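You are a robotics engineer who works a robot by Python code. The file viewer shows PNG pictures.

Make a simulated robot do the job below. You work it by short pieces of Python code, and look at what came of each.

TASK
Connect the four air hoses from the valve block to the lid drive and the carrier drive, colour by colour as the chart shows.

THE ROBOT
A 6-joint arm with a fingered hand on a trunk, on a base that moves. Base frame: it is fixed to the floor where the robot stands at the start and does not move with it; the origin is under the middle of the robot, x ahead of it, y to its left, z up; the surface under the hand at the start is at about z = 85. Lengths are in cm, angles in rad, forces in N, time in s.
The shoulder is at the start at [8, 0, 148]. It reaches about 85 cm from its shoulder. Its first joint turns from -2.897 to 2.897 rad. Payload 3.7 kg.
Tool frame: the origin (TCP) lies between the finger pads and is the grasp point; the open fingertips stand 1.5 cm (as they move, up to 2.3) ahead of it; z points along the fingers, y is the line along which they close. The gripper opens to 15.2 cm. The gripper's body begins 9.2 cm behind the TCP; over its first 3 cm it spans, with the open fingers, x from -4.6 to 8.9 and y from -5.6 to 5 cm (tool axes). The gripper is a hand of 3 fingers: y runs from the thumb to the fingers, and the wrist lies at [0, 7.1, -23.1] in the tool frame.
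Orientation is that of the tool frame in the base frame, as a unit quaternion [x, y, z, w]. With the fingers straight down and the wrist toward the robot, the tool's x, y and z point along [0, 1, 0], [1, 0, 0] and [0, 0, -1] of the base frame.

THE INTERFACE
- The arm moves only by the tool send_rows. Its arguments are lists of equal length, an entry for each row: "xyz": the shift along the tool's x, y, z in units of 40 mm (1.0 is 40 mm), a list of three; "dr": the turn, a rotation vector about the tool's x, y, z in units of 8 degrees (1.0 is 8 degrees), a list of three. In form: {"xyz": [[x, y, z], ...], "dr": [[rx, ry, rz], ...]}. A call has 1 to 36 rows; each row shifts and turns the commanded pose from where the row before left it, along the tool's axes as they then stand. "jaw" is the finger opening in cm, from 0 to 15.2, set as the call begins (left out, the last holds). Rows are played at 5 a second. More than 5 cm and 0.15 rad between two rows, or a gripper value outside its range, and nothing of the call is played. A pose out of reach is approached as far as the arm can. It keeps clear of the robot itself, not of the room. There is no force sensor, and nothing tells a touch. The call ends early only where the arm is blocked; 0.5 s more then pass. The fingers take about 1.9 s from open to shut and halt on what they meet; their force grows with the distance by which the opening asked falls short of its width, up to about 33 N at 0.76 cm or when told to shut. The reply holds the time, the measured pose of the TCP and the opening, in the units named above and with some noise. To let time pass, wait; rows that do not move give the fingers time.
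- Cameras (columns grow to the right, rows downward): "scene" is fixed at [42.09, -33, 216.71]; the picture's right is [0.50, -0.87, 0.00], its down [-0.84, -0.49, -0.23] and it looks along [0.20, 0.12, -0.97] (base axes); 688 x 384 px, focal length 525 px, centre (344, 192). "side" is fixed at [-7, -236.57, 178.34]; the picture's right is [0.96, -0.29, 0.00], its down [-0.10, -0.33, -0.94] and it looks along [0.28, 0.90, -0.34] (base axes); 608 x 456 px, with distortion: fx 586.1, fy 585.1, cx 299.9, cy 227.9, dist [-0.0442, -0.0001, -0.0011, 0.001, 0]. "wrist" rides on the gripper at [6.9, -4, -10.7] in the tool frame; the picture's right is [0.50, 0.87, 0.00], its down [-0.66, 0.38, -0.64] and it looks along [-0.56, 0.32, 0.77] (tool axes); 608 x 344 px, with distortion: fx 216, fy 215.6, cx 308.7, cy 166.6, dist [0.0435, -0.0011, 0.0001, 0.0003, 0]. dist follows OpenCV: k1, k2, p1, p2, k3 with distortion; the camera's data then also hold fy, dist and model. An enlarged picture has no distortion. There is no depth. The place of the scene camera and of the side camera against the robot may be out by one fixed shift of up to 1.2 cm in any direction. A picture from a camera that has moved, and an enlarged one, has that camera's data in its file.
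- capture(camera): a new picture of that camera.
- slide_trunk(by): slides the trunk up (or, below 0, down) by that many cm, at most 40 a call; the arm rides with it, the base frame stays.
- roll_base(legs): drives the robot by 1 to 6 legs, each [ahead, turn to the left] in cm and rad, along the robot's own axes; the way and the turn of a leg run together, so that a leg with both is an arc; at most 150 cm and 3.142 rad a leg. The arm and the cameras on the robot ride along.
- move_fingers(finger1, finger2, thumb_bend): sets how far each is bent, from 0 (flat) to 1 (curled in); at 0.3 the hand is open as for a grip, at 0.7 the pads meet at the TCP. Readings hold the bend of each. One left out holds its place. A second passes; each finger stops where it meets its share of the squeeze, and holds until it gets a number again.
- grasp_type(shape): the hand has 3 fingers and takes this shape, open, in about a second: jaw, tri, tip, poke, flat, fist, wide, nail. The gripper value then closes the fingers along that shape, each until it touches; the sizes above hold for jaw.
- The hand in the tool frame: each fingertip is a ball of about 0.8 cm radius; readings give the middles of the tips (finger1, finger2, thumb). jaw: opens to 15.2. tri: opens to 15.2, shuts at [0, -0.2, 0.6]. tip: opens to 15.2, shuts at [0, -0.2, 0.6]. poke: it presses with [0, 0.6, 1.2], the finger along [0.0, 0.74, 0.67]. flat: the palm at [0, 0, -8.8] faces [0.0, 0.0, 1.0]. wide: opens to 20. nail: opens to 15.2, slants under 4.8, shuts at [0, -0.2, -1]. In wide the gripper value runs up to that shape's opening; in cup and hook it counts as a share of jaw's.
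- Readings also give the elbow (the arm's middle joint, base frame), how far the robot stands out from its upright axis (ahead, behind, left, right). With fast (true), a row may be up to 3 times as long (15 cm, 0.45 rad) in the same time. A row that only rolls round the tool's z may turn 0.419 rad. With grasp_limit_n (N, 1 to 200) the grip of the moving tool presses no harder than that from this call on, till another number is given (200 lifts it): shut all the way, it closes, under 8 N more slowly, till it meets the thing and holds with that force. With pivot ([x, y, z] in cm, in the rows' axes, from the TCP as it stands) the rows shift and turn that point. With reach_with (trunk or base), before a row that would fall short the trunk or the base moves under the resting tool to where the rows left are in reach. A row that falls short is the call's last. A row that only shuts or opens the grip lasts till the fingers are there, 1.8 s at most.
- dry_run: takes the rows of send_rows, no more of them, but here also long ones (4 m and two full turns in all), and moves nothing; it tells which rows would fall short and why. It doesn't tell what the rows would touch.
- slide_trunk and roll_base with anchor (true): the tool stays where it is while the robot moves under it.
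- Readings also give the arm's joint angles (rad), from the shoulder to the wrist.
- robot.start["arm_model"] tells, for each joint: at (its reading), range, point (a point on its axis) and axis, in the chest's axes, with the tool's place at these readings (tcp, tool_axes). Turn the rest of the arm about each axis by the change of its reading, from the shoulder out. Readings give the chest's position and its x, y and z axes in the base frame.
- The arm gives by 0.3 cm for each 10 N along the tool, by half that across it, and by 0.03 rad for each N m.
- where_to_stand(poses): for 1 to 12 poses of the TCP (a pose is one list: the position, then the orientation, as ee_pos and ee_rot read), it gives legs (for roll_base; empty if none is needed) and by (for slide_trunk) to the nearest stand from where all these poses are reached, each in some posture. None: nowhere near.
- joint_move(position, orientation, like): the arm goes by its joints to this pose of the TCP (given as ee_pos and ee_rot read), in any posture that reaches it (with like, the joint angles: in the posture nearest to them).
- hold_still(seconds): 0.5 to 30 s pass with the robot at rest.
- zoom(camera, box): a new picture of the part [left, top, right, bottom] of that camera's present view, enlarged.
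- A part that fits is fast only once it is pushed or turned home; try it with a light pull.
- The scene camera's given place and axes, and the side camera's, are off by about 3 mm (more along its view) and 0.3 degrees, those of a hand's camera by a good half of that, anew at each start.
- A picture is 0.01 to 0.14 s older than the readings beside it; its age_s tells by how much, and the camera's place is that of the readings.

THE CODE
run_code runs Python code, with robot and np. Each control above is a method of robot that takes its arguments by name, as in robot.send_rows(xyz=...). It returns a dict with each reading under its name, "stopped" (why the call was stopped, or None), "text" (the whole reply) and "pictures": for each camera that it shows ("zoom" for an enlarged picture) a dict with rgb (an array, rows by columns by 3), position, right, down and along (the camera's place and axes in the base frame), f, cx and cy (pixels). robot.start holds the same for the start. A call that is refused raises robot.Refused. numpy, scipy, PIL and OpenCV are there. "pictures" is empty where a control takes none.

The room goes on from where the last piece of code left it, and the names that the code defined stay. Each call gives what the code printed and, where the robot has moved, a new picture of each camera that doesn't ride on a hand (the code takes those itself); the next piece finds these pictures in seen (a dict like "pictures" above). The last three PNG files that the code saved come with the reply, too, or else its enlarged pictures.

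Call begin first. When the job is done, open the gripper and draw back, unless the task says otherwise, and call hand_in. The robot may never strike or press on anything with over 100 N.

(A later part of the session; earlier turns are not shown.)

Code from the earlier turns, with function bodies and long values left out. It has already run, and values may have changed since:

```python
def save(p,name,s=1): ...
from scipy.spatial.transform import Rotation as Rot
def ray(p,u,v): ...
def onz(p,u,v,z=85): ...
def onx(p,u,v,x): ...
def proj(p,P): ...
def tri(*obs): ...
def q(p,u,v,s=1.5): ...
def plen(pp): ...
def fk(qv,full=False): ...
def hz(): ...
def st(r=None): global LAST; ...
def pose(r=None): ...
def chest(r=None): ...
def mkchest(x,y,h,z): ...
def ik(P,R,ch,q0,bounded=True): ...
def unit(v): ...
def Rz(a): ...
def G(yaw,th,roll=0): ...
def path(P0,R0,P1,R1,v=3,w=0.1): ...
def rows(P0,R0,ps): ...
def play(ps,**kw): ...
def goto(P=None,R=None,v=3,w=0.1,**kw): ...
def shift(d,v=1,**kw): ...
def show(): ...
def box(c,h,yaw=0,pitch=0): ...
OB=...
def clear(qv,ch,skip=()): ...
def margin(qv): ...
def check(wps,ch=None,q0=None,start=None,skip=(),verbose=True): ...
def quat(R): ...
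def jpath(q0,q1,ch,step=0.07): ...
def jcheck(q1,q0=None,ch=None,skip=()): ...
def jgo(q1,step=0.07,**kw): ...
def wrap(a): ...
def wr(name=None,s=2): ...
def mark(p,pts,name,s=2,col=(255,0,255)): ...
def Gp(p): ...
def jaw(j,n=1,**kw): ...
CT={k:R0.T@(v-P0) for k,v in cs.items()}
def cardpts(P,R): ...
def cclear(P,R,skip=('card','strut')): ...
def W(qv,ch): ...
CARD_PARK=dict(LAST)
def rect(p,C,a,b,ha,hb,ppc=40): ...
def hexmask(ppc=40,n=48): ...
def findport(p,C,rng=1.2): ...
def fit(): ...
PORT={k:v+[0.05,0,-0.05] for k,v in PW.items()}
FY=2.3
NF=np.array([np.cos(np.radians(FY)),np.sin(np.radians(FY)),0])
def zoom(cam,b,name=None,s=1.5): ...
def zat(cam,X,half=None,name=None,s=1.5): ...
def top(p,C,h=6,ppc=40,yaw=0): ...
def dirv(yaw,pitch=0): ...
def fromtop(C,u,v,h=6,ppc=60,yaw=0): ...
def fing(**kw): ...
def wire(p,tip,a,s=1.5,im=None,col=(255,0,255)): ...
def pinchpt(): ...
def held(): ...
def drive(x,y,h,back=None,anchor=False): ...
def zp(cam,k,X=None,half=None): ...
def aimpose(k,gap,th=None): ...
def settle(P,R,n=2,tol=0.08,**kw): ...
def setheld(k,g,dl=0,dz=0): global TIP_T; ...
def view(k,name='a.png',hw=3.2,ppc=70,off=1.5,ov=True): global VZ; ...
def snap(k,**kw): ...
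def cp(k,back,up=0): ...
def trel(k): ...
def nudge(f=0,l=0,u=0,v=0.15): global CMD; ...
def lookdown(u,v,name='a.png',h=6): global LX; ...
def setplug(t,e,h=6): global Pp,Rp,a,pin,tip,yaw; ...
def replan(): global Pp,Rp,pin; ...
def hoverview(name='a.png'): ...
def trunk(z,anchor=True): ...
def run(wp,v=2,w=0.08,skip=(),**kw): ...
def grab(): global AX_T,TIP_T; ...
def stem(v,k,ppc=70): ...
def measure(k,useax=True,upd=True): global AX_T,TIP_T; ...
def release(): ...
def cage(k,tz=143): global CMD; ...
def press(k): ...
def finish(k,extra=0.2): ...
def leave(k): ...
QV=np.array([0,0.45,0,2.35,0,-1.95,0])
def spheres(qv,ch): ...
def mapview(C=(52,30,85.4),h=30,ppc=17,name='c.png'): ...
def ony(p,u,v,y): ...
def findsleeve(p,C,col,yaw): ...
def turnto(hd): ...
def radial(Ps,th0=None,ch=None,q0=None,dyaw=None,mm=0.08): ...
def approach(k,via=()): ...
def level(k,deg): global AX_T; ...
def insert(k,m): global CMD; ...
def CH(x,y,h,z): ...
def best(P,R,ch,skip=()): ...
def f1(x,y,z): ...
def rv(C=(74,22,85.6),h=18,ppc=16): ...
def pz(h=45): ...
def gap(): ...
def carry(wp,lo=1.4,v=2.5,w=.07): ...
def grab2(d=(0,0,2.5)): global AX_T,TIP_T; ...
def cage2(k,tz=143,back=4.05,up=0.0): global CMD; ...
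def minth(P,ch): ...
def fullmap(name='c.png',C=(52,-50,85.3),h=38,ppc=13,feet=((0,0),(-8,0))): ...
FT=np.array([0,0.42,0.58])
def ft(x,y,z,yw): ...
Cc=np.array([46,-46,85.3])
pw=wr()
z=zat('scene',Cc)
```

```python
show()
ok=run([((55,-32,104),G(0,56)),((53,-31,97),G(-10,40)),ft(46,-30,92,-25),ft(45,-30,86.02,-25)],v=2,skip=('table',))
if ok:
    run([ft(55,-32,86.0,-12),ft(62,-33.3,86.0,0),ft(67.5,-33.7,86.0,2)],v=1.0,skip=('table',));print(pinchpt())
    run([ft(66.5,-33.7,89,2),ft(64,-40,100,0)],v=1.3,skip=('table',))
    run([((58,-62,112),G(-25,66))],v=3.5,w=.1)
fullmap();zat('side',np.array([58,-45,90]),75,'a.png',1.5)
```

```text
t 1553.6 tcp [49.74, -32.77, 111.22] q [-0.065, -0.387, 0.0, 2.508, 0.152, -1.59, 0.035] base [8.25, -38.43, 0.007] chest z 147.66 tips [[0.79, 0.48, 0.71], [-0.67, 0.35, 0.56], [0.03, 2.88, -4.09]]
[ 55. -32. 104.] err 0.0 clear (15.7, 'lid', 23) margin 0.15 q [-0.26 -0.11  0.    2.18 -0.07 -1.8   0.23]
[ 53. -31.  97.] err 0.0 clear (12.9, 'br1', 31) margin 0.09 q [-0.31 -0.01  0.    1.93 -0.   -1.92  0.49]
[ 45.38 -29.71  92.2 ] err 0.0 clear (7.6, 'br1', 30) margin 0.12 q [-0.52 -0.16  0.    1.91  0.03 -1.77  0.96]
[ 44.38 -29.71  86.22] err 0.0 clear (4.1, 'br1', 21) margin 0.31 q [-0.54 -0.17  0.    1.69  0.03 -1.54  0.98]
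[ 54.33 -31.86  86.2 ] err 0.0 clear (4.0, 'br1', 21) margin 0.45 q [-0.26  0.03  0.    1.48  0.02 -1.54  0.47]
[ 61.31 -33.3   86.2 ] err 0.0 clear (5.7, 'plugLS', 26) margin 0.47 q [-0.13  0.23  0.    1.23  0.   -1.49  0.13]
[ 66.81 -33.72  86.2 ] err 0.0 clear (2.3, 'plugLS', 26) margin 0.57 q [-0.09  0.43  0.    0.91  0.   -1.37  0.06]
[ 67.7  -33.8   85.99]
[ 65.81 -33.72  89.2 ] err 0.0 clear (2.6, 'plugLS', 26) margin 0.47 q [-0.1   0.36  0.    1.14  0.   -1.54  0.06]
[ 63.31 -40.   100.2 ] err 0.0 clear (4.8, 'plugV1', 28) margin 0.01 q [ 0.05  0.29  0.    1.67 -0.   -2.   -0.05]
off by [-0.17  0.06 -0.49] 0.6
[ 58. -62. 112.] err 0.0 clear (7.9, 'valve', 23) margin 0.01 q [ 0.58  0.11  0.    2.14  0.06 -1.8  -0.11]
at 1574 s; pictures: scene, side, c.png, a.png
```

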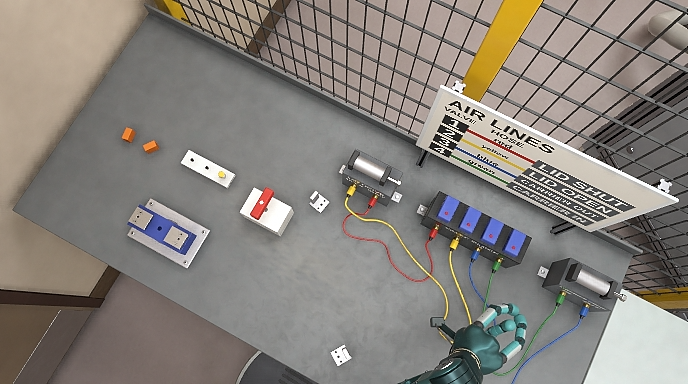

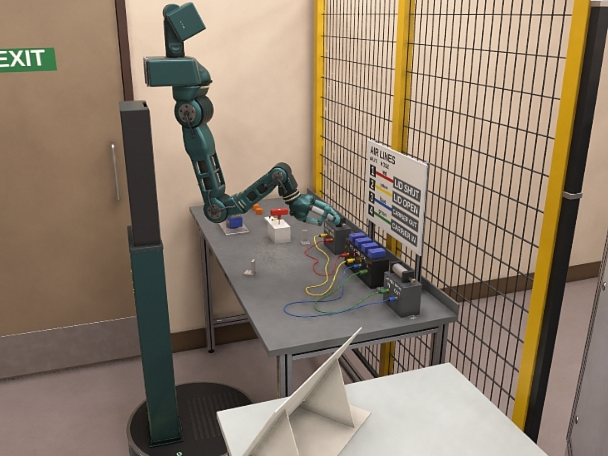

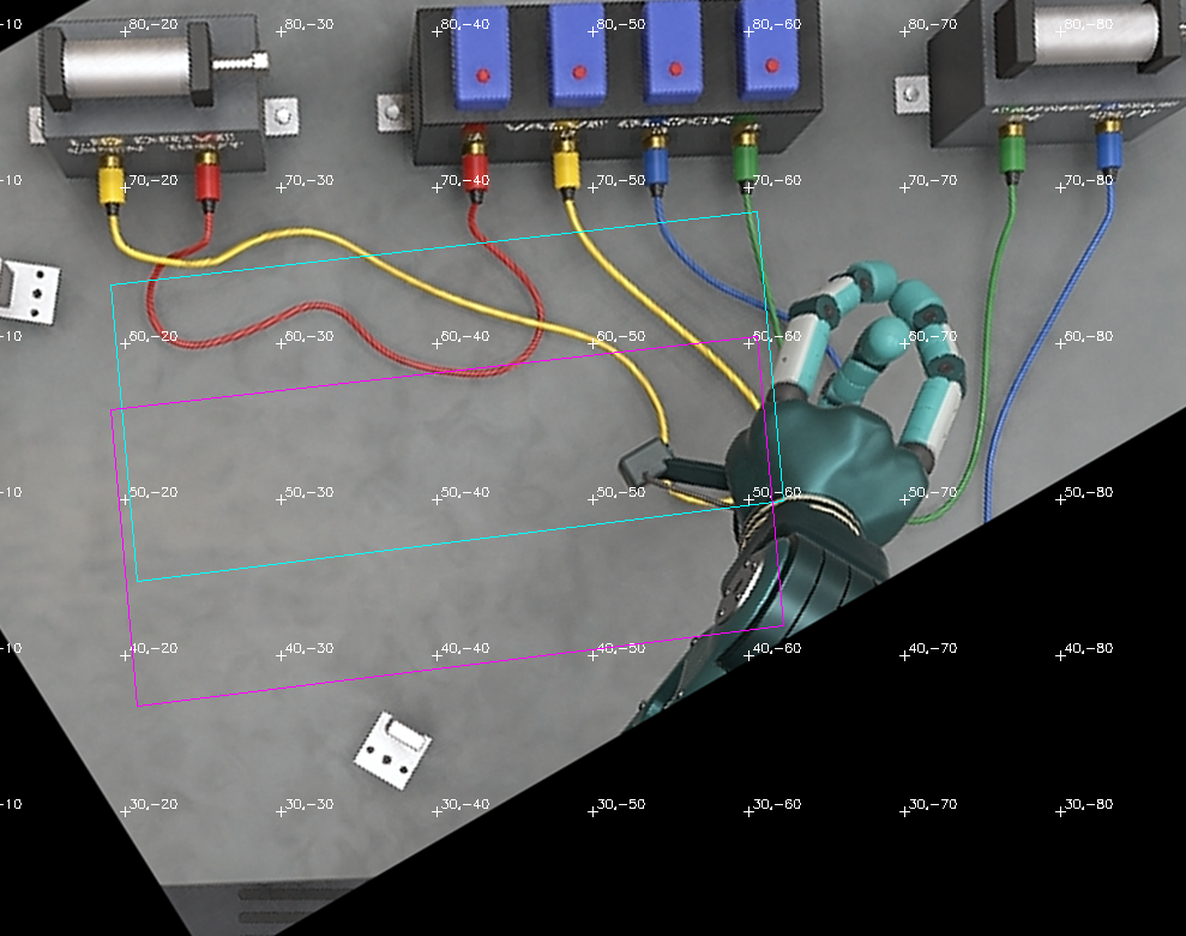

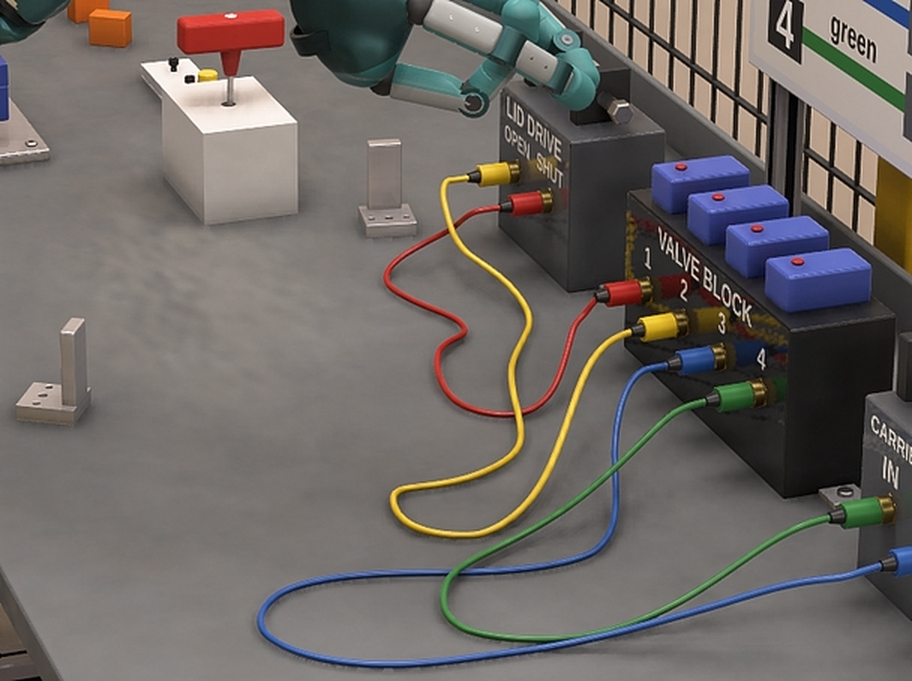

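```python
ok=run([((54,-58,100),G(-30,42)),ft(48,-53.5,91,-35),ft(47.5,-53,86.02,-35)],v=2.2,skip=('table',))
if ok:
    run([ft(56,-60,86.0,-35),ft(62,-65,86.0,-25),ft(66,-67,86.0,-10)],v=1.0,skip=('table',));print(pinchpt())
    zat('side',np.array([58,-55,90]),75,'b.png',1.5)
    run([ft(65,-66.5,89,-10),ft(61,-63,99,-10)],v=1.3,skip=('table',))
    run([((58,-20,114),G(20,70))],v=3.5,w=.1)
fullmap();zat('side',np.array([58,-55,90]),75,'a.png',1.5)
```

```text
[ 54. -58. 100.] err 0.0 clear (15.1, 'plugV4', 23) margin 0.04 q [ 0.48  0.11  0.    1.89 -0.   -1.96  0.05]
[ 47.44 -53.11  91.2 ] err 0.0 clear (8.2, 'br1', 22) margin 0.08 q [ 0.4  -0.12  0.    1.83  0.01 -1.75  0.21]
[ 46.94 -52.61  86.22] err 0.0 clear (4.8, 'br1', 22) margin 0.35 q [ 0.39 -0.12  0.    1.65  0.01 -1.56  0.22]
[ 55.44 -59.61  86.2 ] err 0.0 clear (7.0, 'br1', 22) margin 0.45 q [ 0.48  0.21  0.    1.26  0.   -1.5   0.14]
[ 61.38 -64.71  86.2 ] err 0.0 clear (4.9, 'plugV4', 26) margin 0.55 q [ 0.55  0.51  0.    0.77 -0.   -1.32 -0.11]
[ 65.32 -66.88  86.2 ] err 1.47 clear (3.5, 'plugV4', 26) margin 0.2 q [ 0.59  0.78  0.    0.23 -0.02 -1.01 -0.39]
NOT RUN
[ 47.3  -52.94  86.  ]
[ 64.32 -66.38  89.2 ] err 0.0 clear (4.1, 'plugV4', 26) margin 0.43 q [ 0.6   0.67  0.    0.6  -0.01 -1.29 -0.42]
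[ 60.32 -62.88  99.2 ] err 0.0 clear (5.8, 'plugV4', 23) margin 0.11 q [ 0.58  0.4   0.    1.47 -0.01 -1.9  -0.41]
off by [ 0.11 -0.28 -0.12] 0.6
[ 58. -20. 114.] err 0.0 clear (10.6, 'plugV4', 23) margin 0.02 q [-0.45  0.03  0.    2.27 -0.06 -1.78  0.08]
off by [-0.29  0.13 -0.42] 0.4
at 1590 s; pictures: scene, side, b.png, c.png, a.png
```

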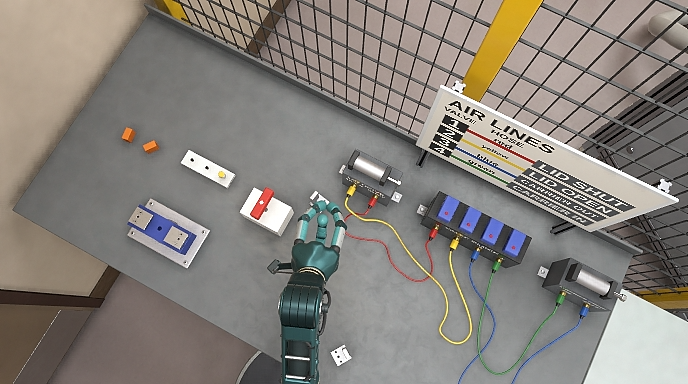

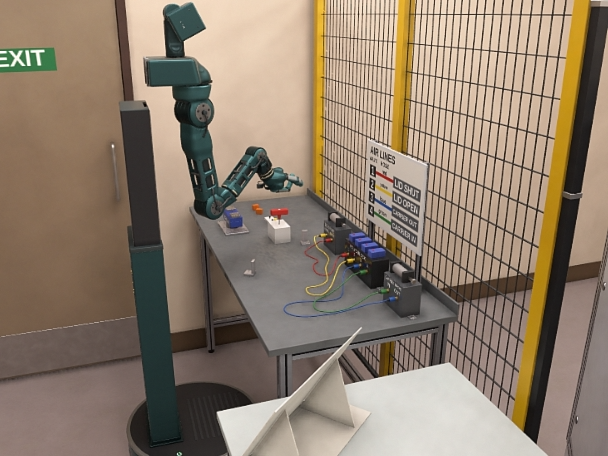

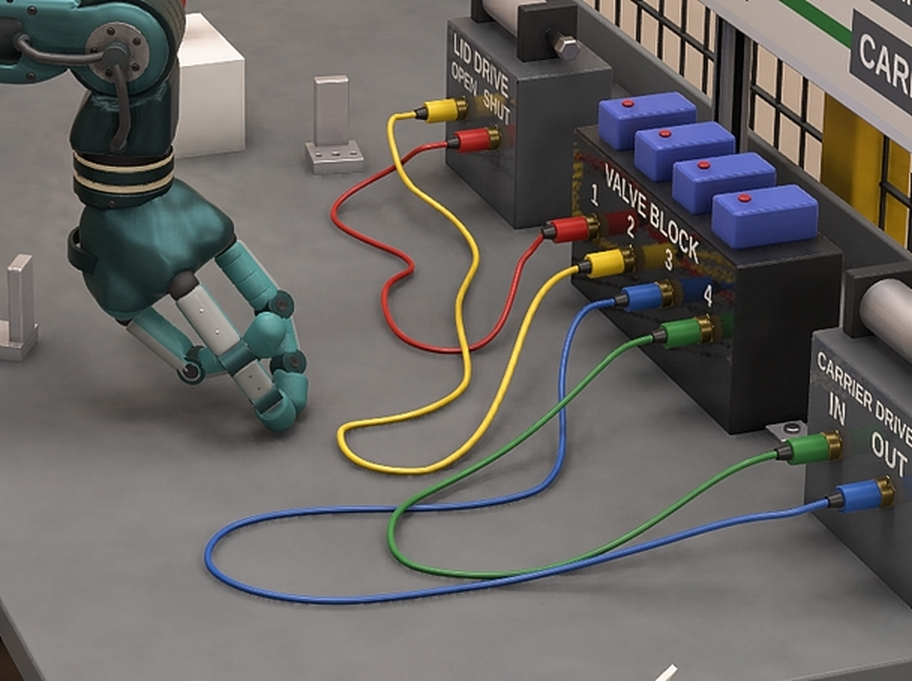

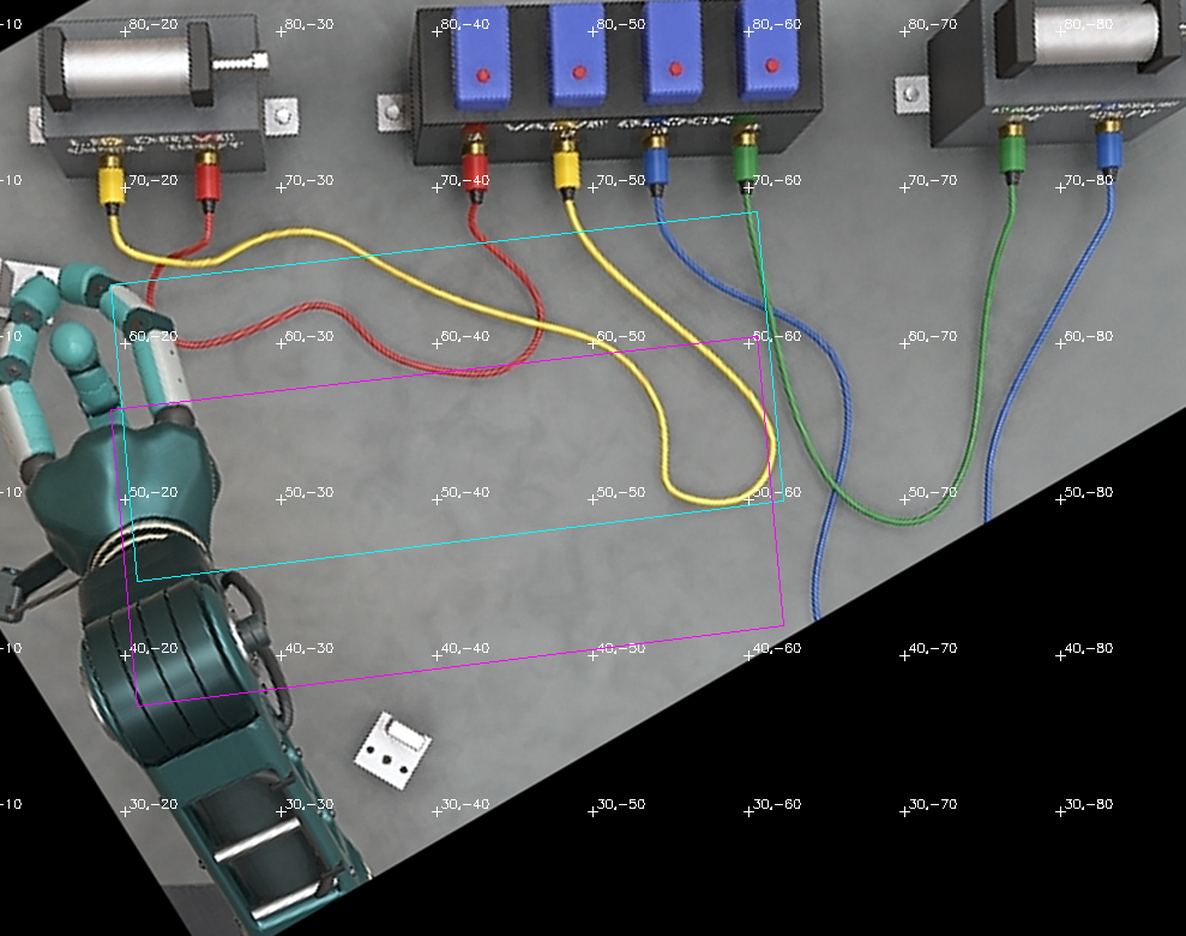

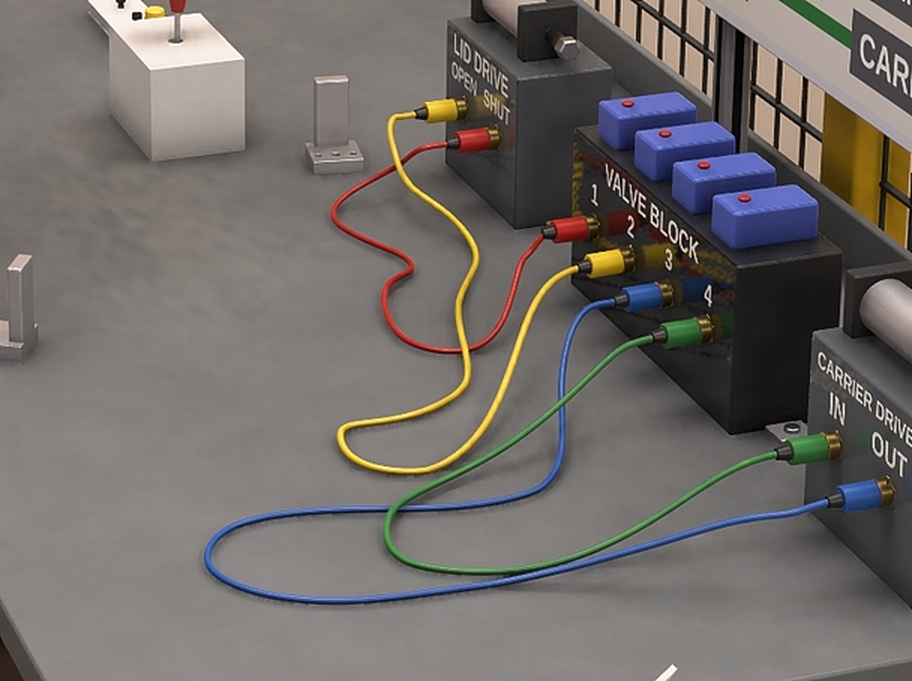

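```python
ok=run([((56,-50,104),G(-20,52)),ft(50,-54,94,-35),ft(47.5,-53.5,86.02,-35)],v=2.6,skip=('table',))
if ok:
    trunk(143)
    if run([ft(56,-60,86.0,-35),ft(62,-65,86.0,-25),ft(66,-66.5,86.0,-10)],v=1.0,skip=('table',)):
        print(pinchpt());zat('side',np.array([58,-55,90]),75,'b.png',1.5)
    P0,R0=pose();goto(P0+[-1,0.3,3],R0,v=1);goto(P0+[-3,2,9],R0,v=1.5);trunk(148,anchor=False)
    run([((58,-20,114),G(20,70))],v=3.5,w=.1)
fullmap();zat('side',np.array([58,-55,90]),75,'a.png',1.5)
```

```text
[ 56. -50. 104.] err 0.0 clear (15.2, 'valve', 23) margin 0.11 q [ 0.26 -0.01  0.    2.11 -0.02 -1.89  0.08]
[ 49.44 -53.61  94.2 ] err 0.0 clear (11.8, 'br1', 22) margin 0.12 q [ 0.39 -0.05  0.    1.88  0.01 -1.86  0.23]
[ 46.94 -53.11  86.22] err 0.0 clear (4.9, 'br1', 22) margin 0.24 q [ 0.4  -0.11  0.    1.64  0.01 -1.56  0.21]
off by [ 0.49 -0.31  0.12] 0.4
trunk None 143.25
[ 55.44 -59.61  86.2 ] err 0.0 clear (7.3, 'br1', 22) margin 0.28 q [ 0.48  0.19  0.    1.45  0.   -1.68  0.13]
[ 61.38 -64.71  86.2 ] err 0.0 clear (4.9, 'plugV4', 26) margin 0.36 q [ 0.55  0.45  0.    1.05 -0.   -1.54 -0.12]
[ 65.32 -66.38  86.2 ] err 0.0 clear (2.8, 'plugV4', 26) margin 0.52 q [ 0.59  0.69  0.    0.62 -0.01 -1.33 -0.41]
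[ 66.04 -66.53  86.05]
off by [ 0.16 -0.24 -0.51] 0.5
off by [-0.07 -0.05  0.29] 0.5
trunk None 147.88
[ 58. -20. 114.] err 0.0 clear (9.5, 'valve', 23) margin 0.03 q [-0.46  0.02  0.    2.27 -0.06 -1.77  0.09]
at 1612 s; pictures: scene, side, b.png, c.png, a.png
```

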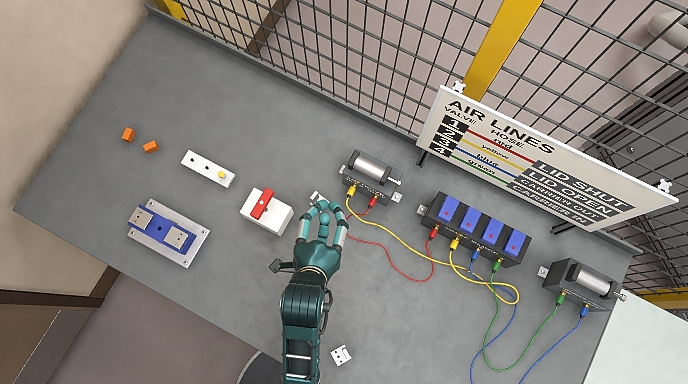

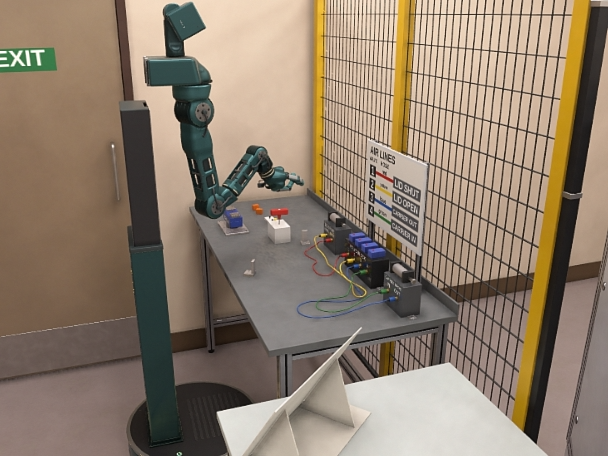

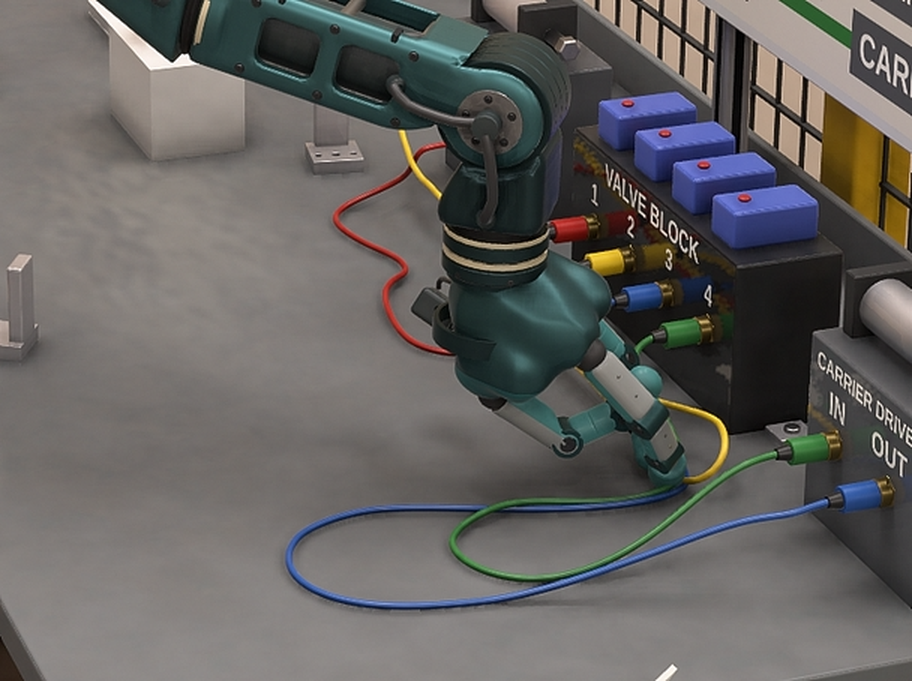

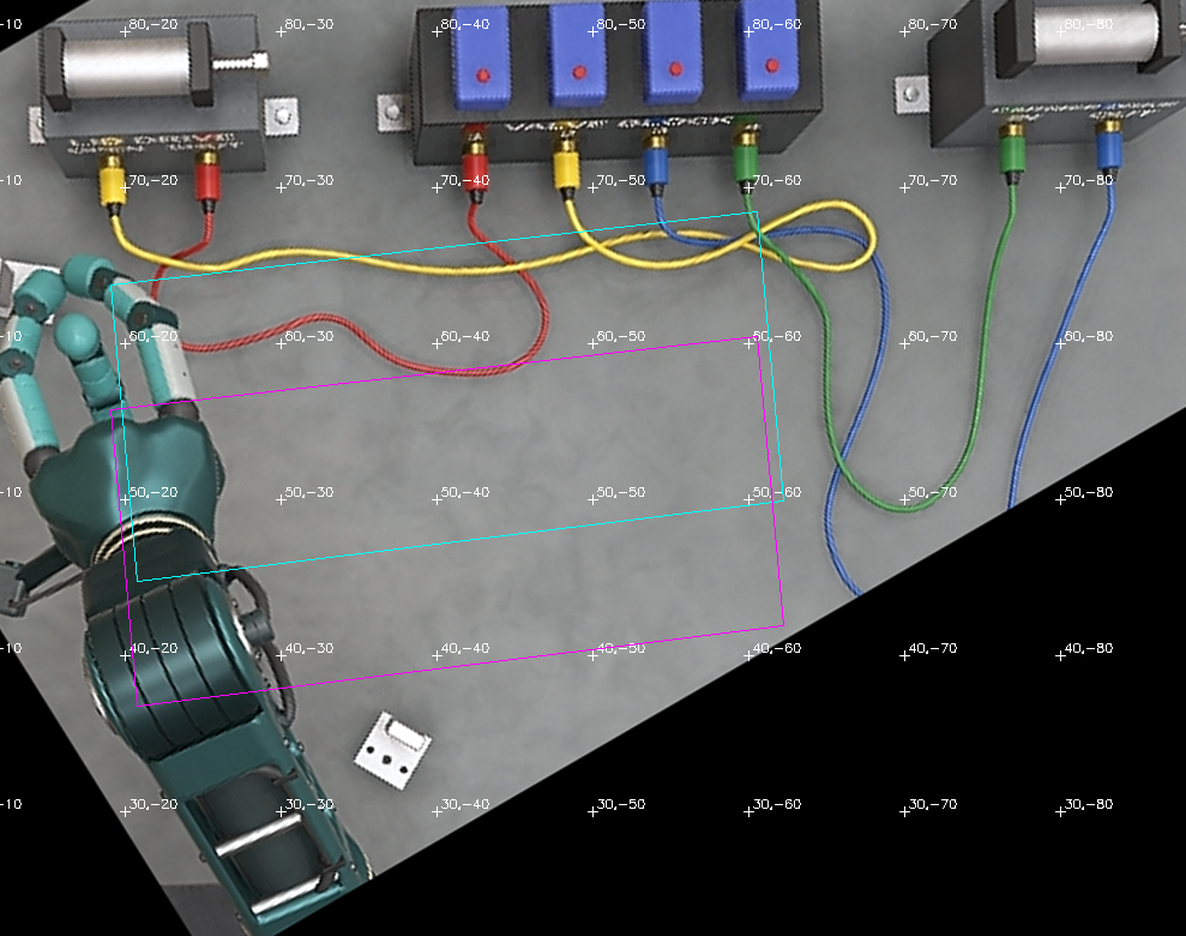

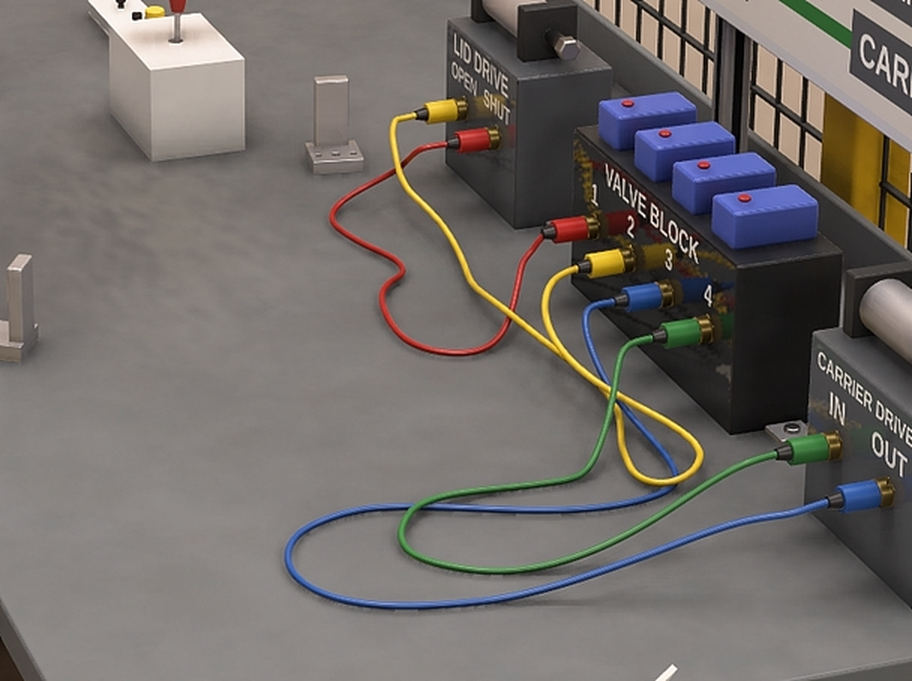

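```python
ok=run([((56,-40,103),G(0,50)),ft(55.5,-44,92,10),ft(55,-44,86.02,10)],v=2.6,skip=('table',))
if ok and run([ft(61,-42,86.0,15),ft(66.5,-38.5,86.0,15)],v=1.0,skip=('table',)):
    st(robot.hold_still(seconds=1))
    run([ft(64.5,-39,87,15),ft(60,-36,93,10),ft(57,-23.5,92,-15),ft(56.5,-23,86.02,-15)],v=1.6,skip=('table',))
    if run([ft(62,-25,86.0,-15),ft(66.3,-29,86.0,-12)],v=1.0,skip=('table',)): st(robot.hold_still(seconds=1))
    P0,R0=pose();goto(P0+[-2,0.3,1],R0,v=1);goto(P0+[-6,0,10],R0,v=1.5)
    run([((56,-66,112),G(-25,66))],v=3.5,w=.1)
fullmap(feet=((0,0),(-3,0)));zat('side',np.array([58,-45,90]),75,'a.png',1.5)
```

```text
[ 56. -40. 103.] err 0.0 clear (14.7, 'valve', 24) margin 0.11 q [ 0.07 -0.05  0.    2.12  0.01 -1.9  -0.06]
[ 54.82 -44.12  92.2 ] err 0.0 clear (9.1, 'br1', 22) margin 0.13 q [ 0.25  0.03  0.    1.71 -0.01 -1.77 -0.42]
[ 54.32 -44.12  86.22] err 0.0 clear (5.1, 'br1', 22) margin 0.31 q [ 0.25  0.03  0.    1.48 -0.01 -1.54 -0.42]
[ 60.34 -42.18  86.2 ] err 0.0 clear (6.1, 'plugV2', 28) margin 0.48 q [ 0.18  0.21  0.    1.24 -0.02 -1.48 -0.43]
[ 65.84 -38.68  86.2 ] err 0.0 clear (0.3, 'plugV1', 28) margin 0.55 q [ 0.07  0.4   0.    0.95 -0.01 -1.38 -0.33]
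[ 63.84 -39.18  87.2 ] err 0.0 clear (2.5, 'plugV1', 28) margin 0.53 q [ 0.08  0.31  0.    1.13 -0.01 -1.48 -0.34]
[ 59.32 -36.12  93.2 ] err 0.0 clear (4.4, 'plugV1', 28) margin 0.23 q [-0.02  0.14  0.    1.61 -0.01 -1.78 -0.15]
[ 56.34 -23.32  92.2 ] err 0.0 clear (8.1, 'key', 22) margin 0.23 q [-0.5   0.18  0.    1.51  0.02 -1.72  0.76]
[ 55.84 -22.82  86.22] err 0.0 clear (4.9, 'key', 22) margin 0.36 q [-0.52  0.2   0.    1.25  0.02 -1.48  0.78]
off by [-0.3   0.26 -0.26] 0.3
off by [ 0.25 -0.28 -0.04] 0.1
off by [-0.28  0.24  0.26] 0.4
[ 61.34 -24.82  86.2 ] err 0.0 clear (3.9, 'plugLO', 26) margin 0.55 q [-0.4   0.34  0.    1.05  0.02 -1.42  0.66]
[ 65.63 -28.86  86.2 ] err 0.0 clear (-0.0, 'plugLS', 26) margin 0.61 q [-0.26  0.44  0.    0.88  0.02 -1.35  0.47]
NOT RUN
[ 56. -66. 112.] err 0.0 clear (11.6, 'table', 23) margin 0.06 q [ 0.72  0.13  0.    2.11  0.12 -1.8  -0.22]
at 1637 s; pictures: scene, side, c.png, a.png
```

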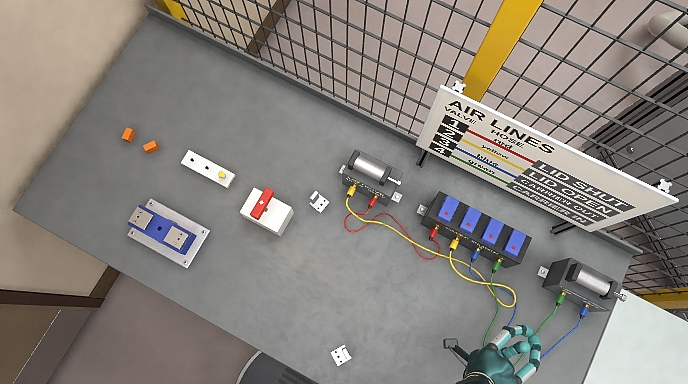

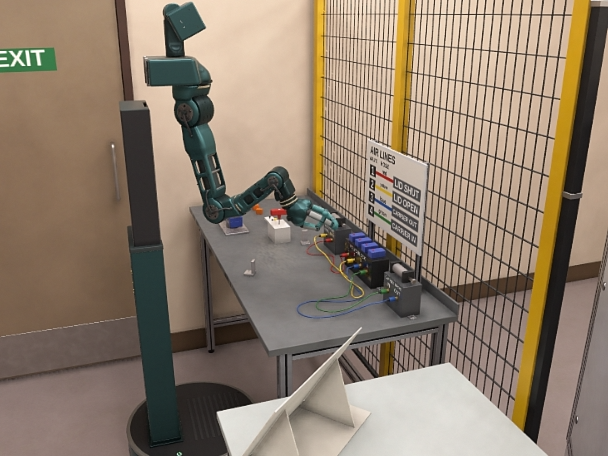

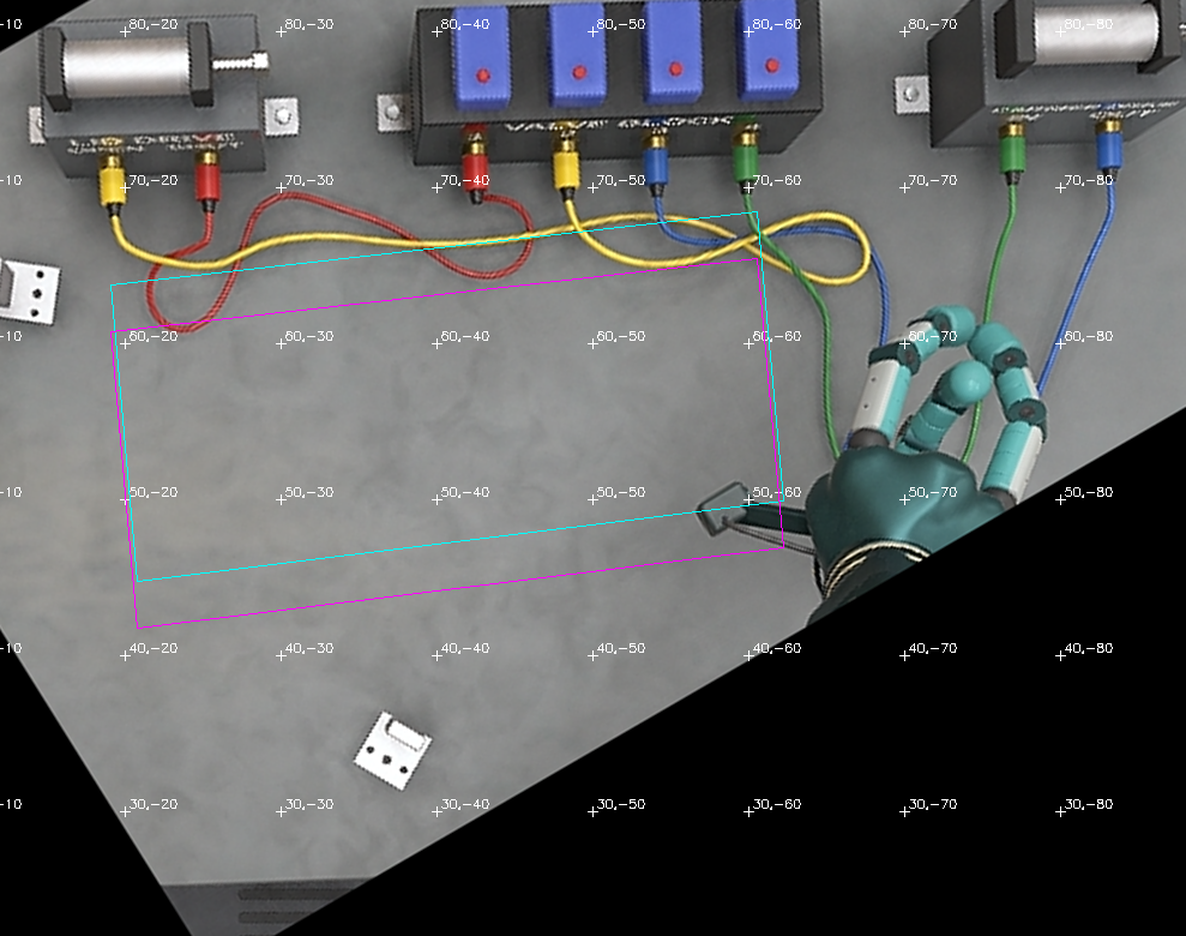

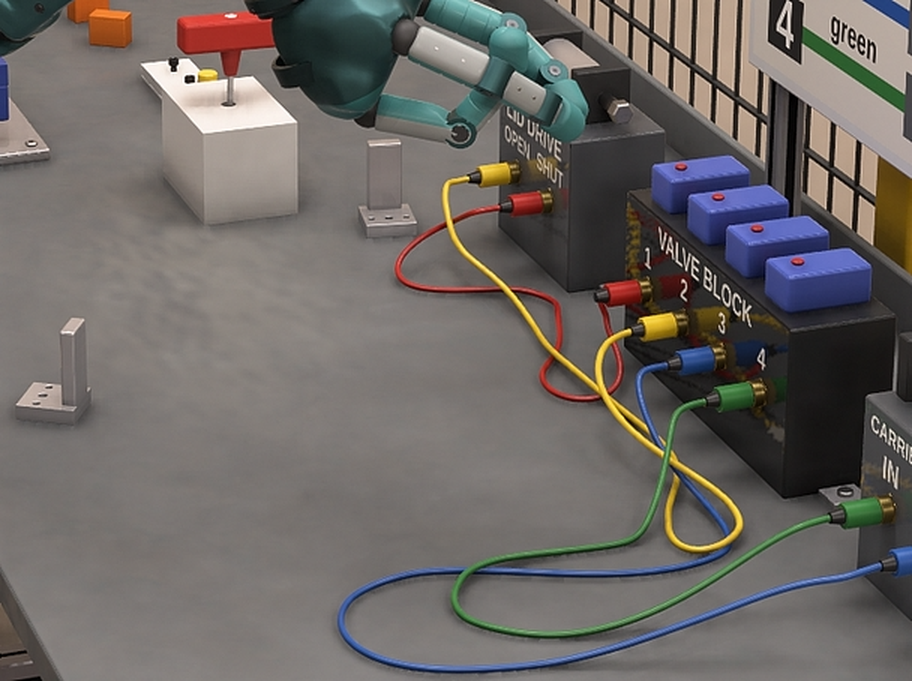

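```python
save(snap('V1',hw=6,off=3.5,ppc=38),'a.png');save(snap('LS',hw=7,off=4.5,ppc=33),'b.png')
```

```text
at 1637 s; pictures: a.png, b.png
```

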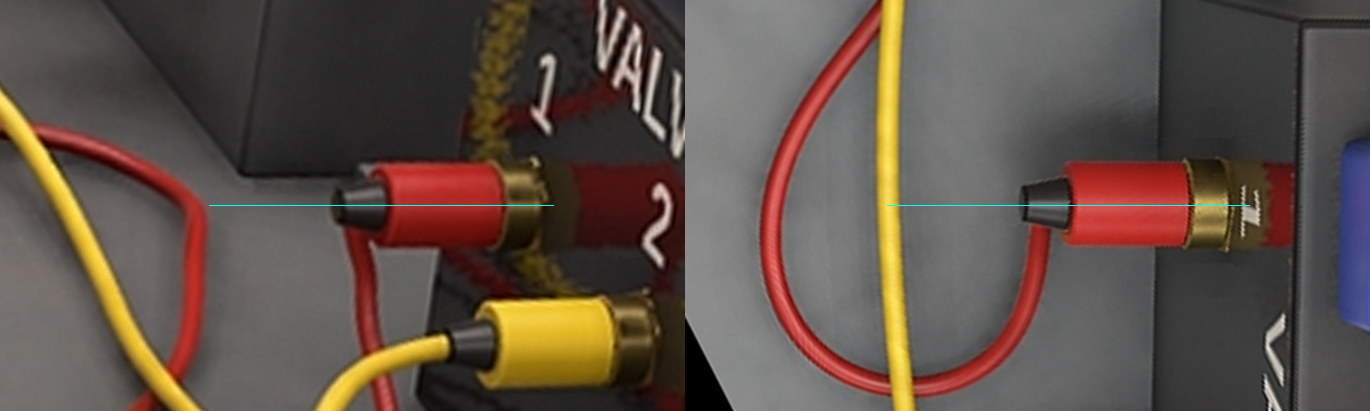

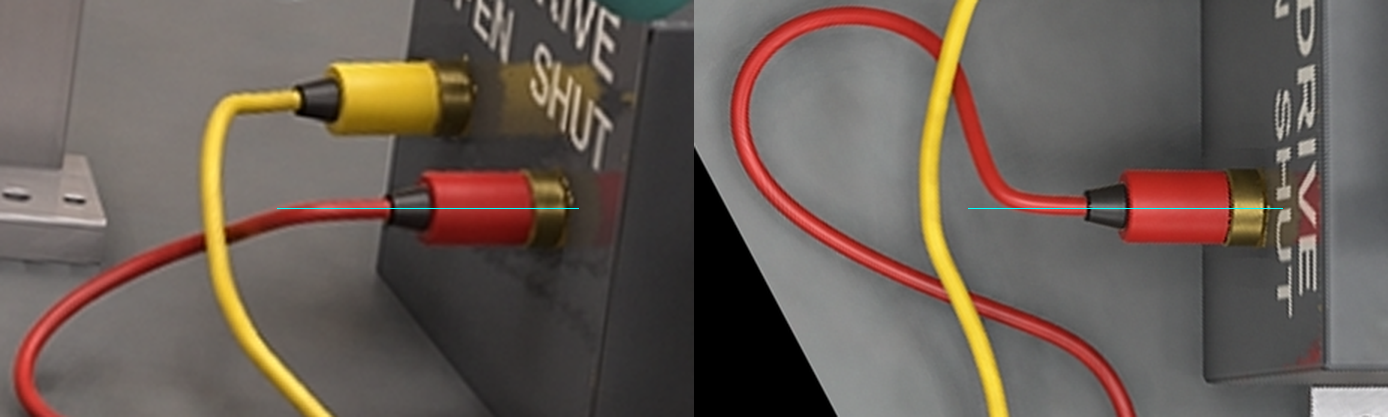

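```python
jaw(7,grasp_limit_n=30)
if jcheck(QV)>5:
    jgo(QV);drive(-19.6,-62,-90,back=False) if False else None
    r=st(robot.roll_base(legs=[[-27.5,0]]));print(r['stopped'],r['robot x, y, heading'])
    drive(-19.6,-89,-50.4,back=False);show()
PK=np.array(CARD_PARK['ee_pos']);RK=Rot.from_quat(CARD_PARK['ee_rot']).as_matrix();print(PK,RK)
zat('side',np.array([32,-120,88]),130,'a.png',1.5)
```

```text
jcheck clear (13.6, 'chart', 23) min tcp z 111.8 end [ 69.34 -38.08 134.5 ] [ 1.    0.   -0.02]
None [-20.03, -38.23, 0.002]
drive None [-19.49, -88.54, -0.873]
t 1652.1 tcp [19.47, -135.39, 134.8] q [0.0, 0.459, 0.0, 2.351, -0.002, -1.96, 0.003] base [-19.49, -88.54, -0.873] chest z 147.85 tips [[3.67, 2.1, 0.59], [-3.79, 2.25, 0.57], [-0.07, -4.35, 0.63]]
[  32.26 -120.17   95.  ] [[-0.71 -0.61 -0.35]
 [-0.7   0.62  0.35]
 [ 0.    0.49 -0.87]]
at 1652 s; pictures: scene, side, a.png
```

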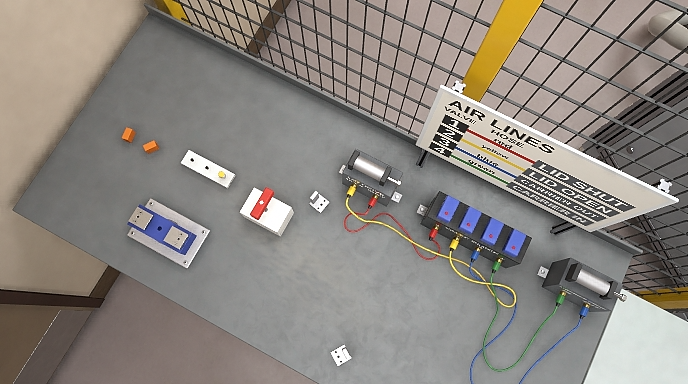

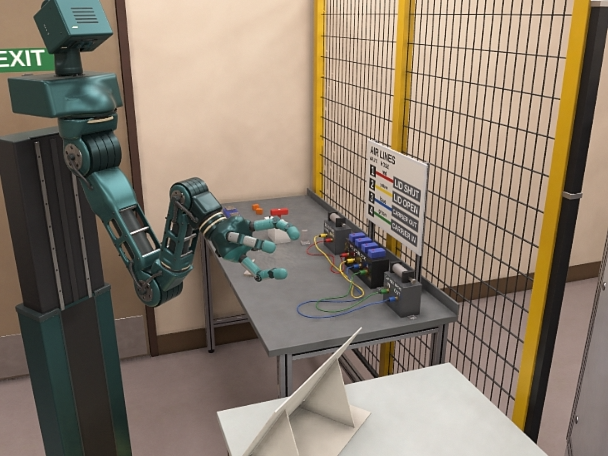

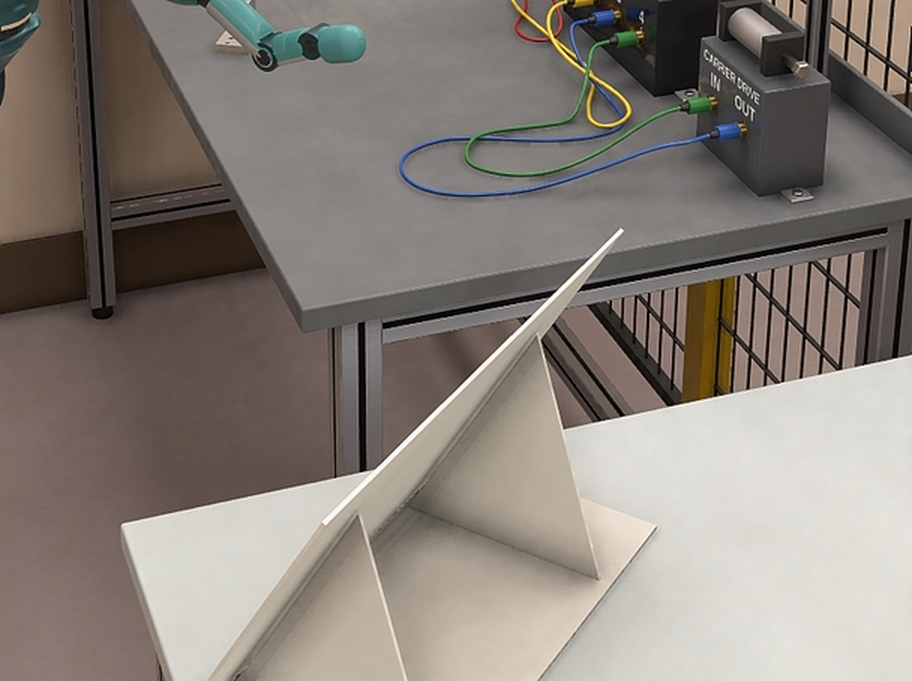

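```python
z=zat('side',np.array([32,-120,88]),130)
for kk,px in (('TL',(621,231)),('TR',(325,522))):
    X=PK+RK@CT[kk];print(kk,'expected',X,'seen',onz(z,px[0]/1.5,px[1]/1.5,X[2]),onz(z,px[0]/1.5,px[1]/1.5,98.5))
c,C=chest()
for zc in (130,136,142,148):
    for back in (0,5,10,16):
        q,e=ik(PK-back*RK[:,2],RK,(np.r_[c[:2],zc],C),[-0.368,1.0,0,0.9,-0.05,-1.7,-2.87]);print(zc,back,q,round(e,2))
```

```text
TL expected [  48.88 -108.13   98.21] seen [  49.33 -108.57   98.21] [  49.13 -109.04   98.5 ]
TR expected [  18.78 -136.25   97.64] seen [  18.19 -135.67   97.64] [  17.91 -136.76   98.5 ]
130 0 [-0.35  1.1   0.    0.64 -0.05 -1.56 -2.88] 0.0
130 5 [-0.34  1.35  0.    0.23 -0.05 -1.4  -2.88] 0.3
130 10 [-0.33  1.43  0.    0.23 -0.05 -1.43 -2.89] 1.6
130 16 [-0.32  1.51  0.    0.23 -0.05 -1.44 -2.89] 3.46
136 0 [-0.35  1.18  0.    0.23 -0.05 -1.23 -2.86] 0.14
136 5 [-0.34  1.26  0.    0.23 -0.05 -1.28 -2.87] 0.92
136 10 [-0.33  1.33  0.    0.23 -0.05 -1.32 -2.88] 1.94
136 16 [-0.32  1.42  0.    0.23 -0.05 -1.35 -2.89] 3.47
142 0 [-0.35  1.08  0.    0.23 -0.06 -1.09 -2.85] 1.42
142 5 [-0.34  1.16  0.    0.23 -0.06 -1.15 -2.86] 1.91
142 10 [-0.33  1.24  0.    0.23 -0.05 -1.19 -2.87] 2.65
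142 16 [-0.32  1.32  0.    0.23 -0.05 -1.24 -2.88] 3.84
148 0 [-0.35  0.99  0.    0.23 -0.07 -0.93 -2.83] 3.08
148 5 [-0.34  1.07  0.    0.23 -0.06 -1.   -2.85] 3.27
148 10 [-0.33  1.14  0.    0.23 -0.06 -1.06 -2.86] 3.72
148 16 [-0.32  1.23  0.    0.23 -0.05 -1.12 -2.88] 4.57
at 1652 s; pictures: 1850_zoom.png
```

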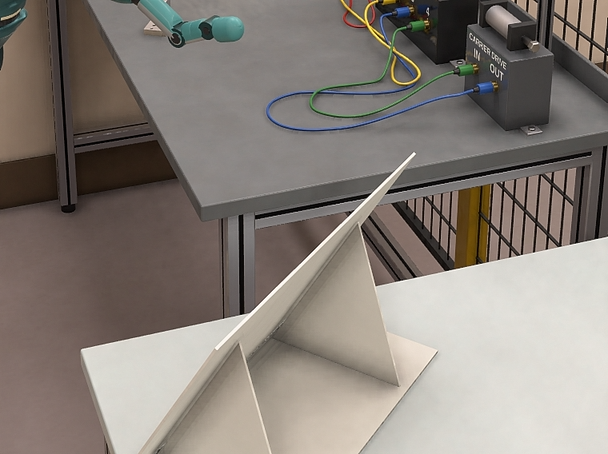

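```python
jaw(12)
c,C=chest();qg,e=ik(PK,RK,(np.r_[c[:2],130.0],C),[-0.368,1.0,0,0.9,-0.05,-1.7,-2.87]);print(qg,e)
qm=np.array([-0.35,0.85,0,1.35,-0.03,-1.9,-2.8])
if jcheck(qm)>3:
    jgo(qm,step=0.09);show()
    if jcheck(qg)>3: jgo(qg,step=0.05);st();show()
    pw=wr('a.png',2);zat('side',np.array([32,-120,100]),130,'b.png',1.5)
```

```text
[-0.35  1.1   0.    0.64 -0.05 -1.57 -2.88] 5.4011019574450494e-14
jcheck clear (13.8, 'pcard', 25) min tcp z 116.6 end [  29.41 -117.16  116.63] [-0.2   0.35 -0.92]
t 1660.4 tcp [29.44, -117.09, 116.68] q [-0.349, 0.85, 0.0, 1.354, -0.028, -1.906, -2.805] base [-19.49, -88.54, -0.875] chest z 147.85 tips [[5.97, 3.44, 0.6], [-5.84, 3.43, 0.63], [-0.02, -6.69, 0.59]]
jcheck clear (9.3, 'pcard', 25) min tcp z 112.9 end [  32.26 -120.16  112.85] [-0.35  0.35 -0.87]
t 1664.3 tcp [32.01, -120.18, 112.91] q [-0.347, 1.093, 0.0, 0.653, -0.047, -1.574, -2.876] base [-19.49, -88.54, -0.875] chest z 147.89 tips [[5.97, 3.44, 0.6], [-5.84, 3.43, 0.63], [-0.02, -6.69, 0.59]]
at 1664 s; pictures: scene, side, a.png, b.png
```

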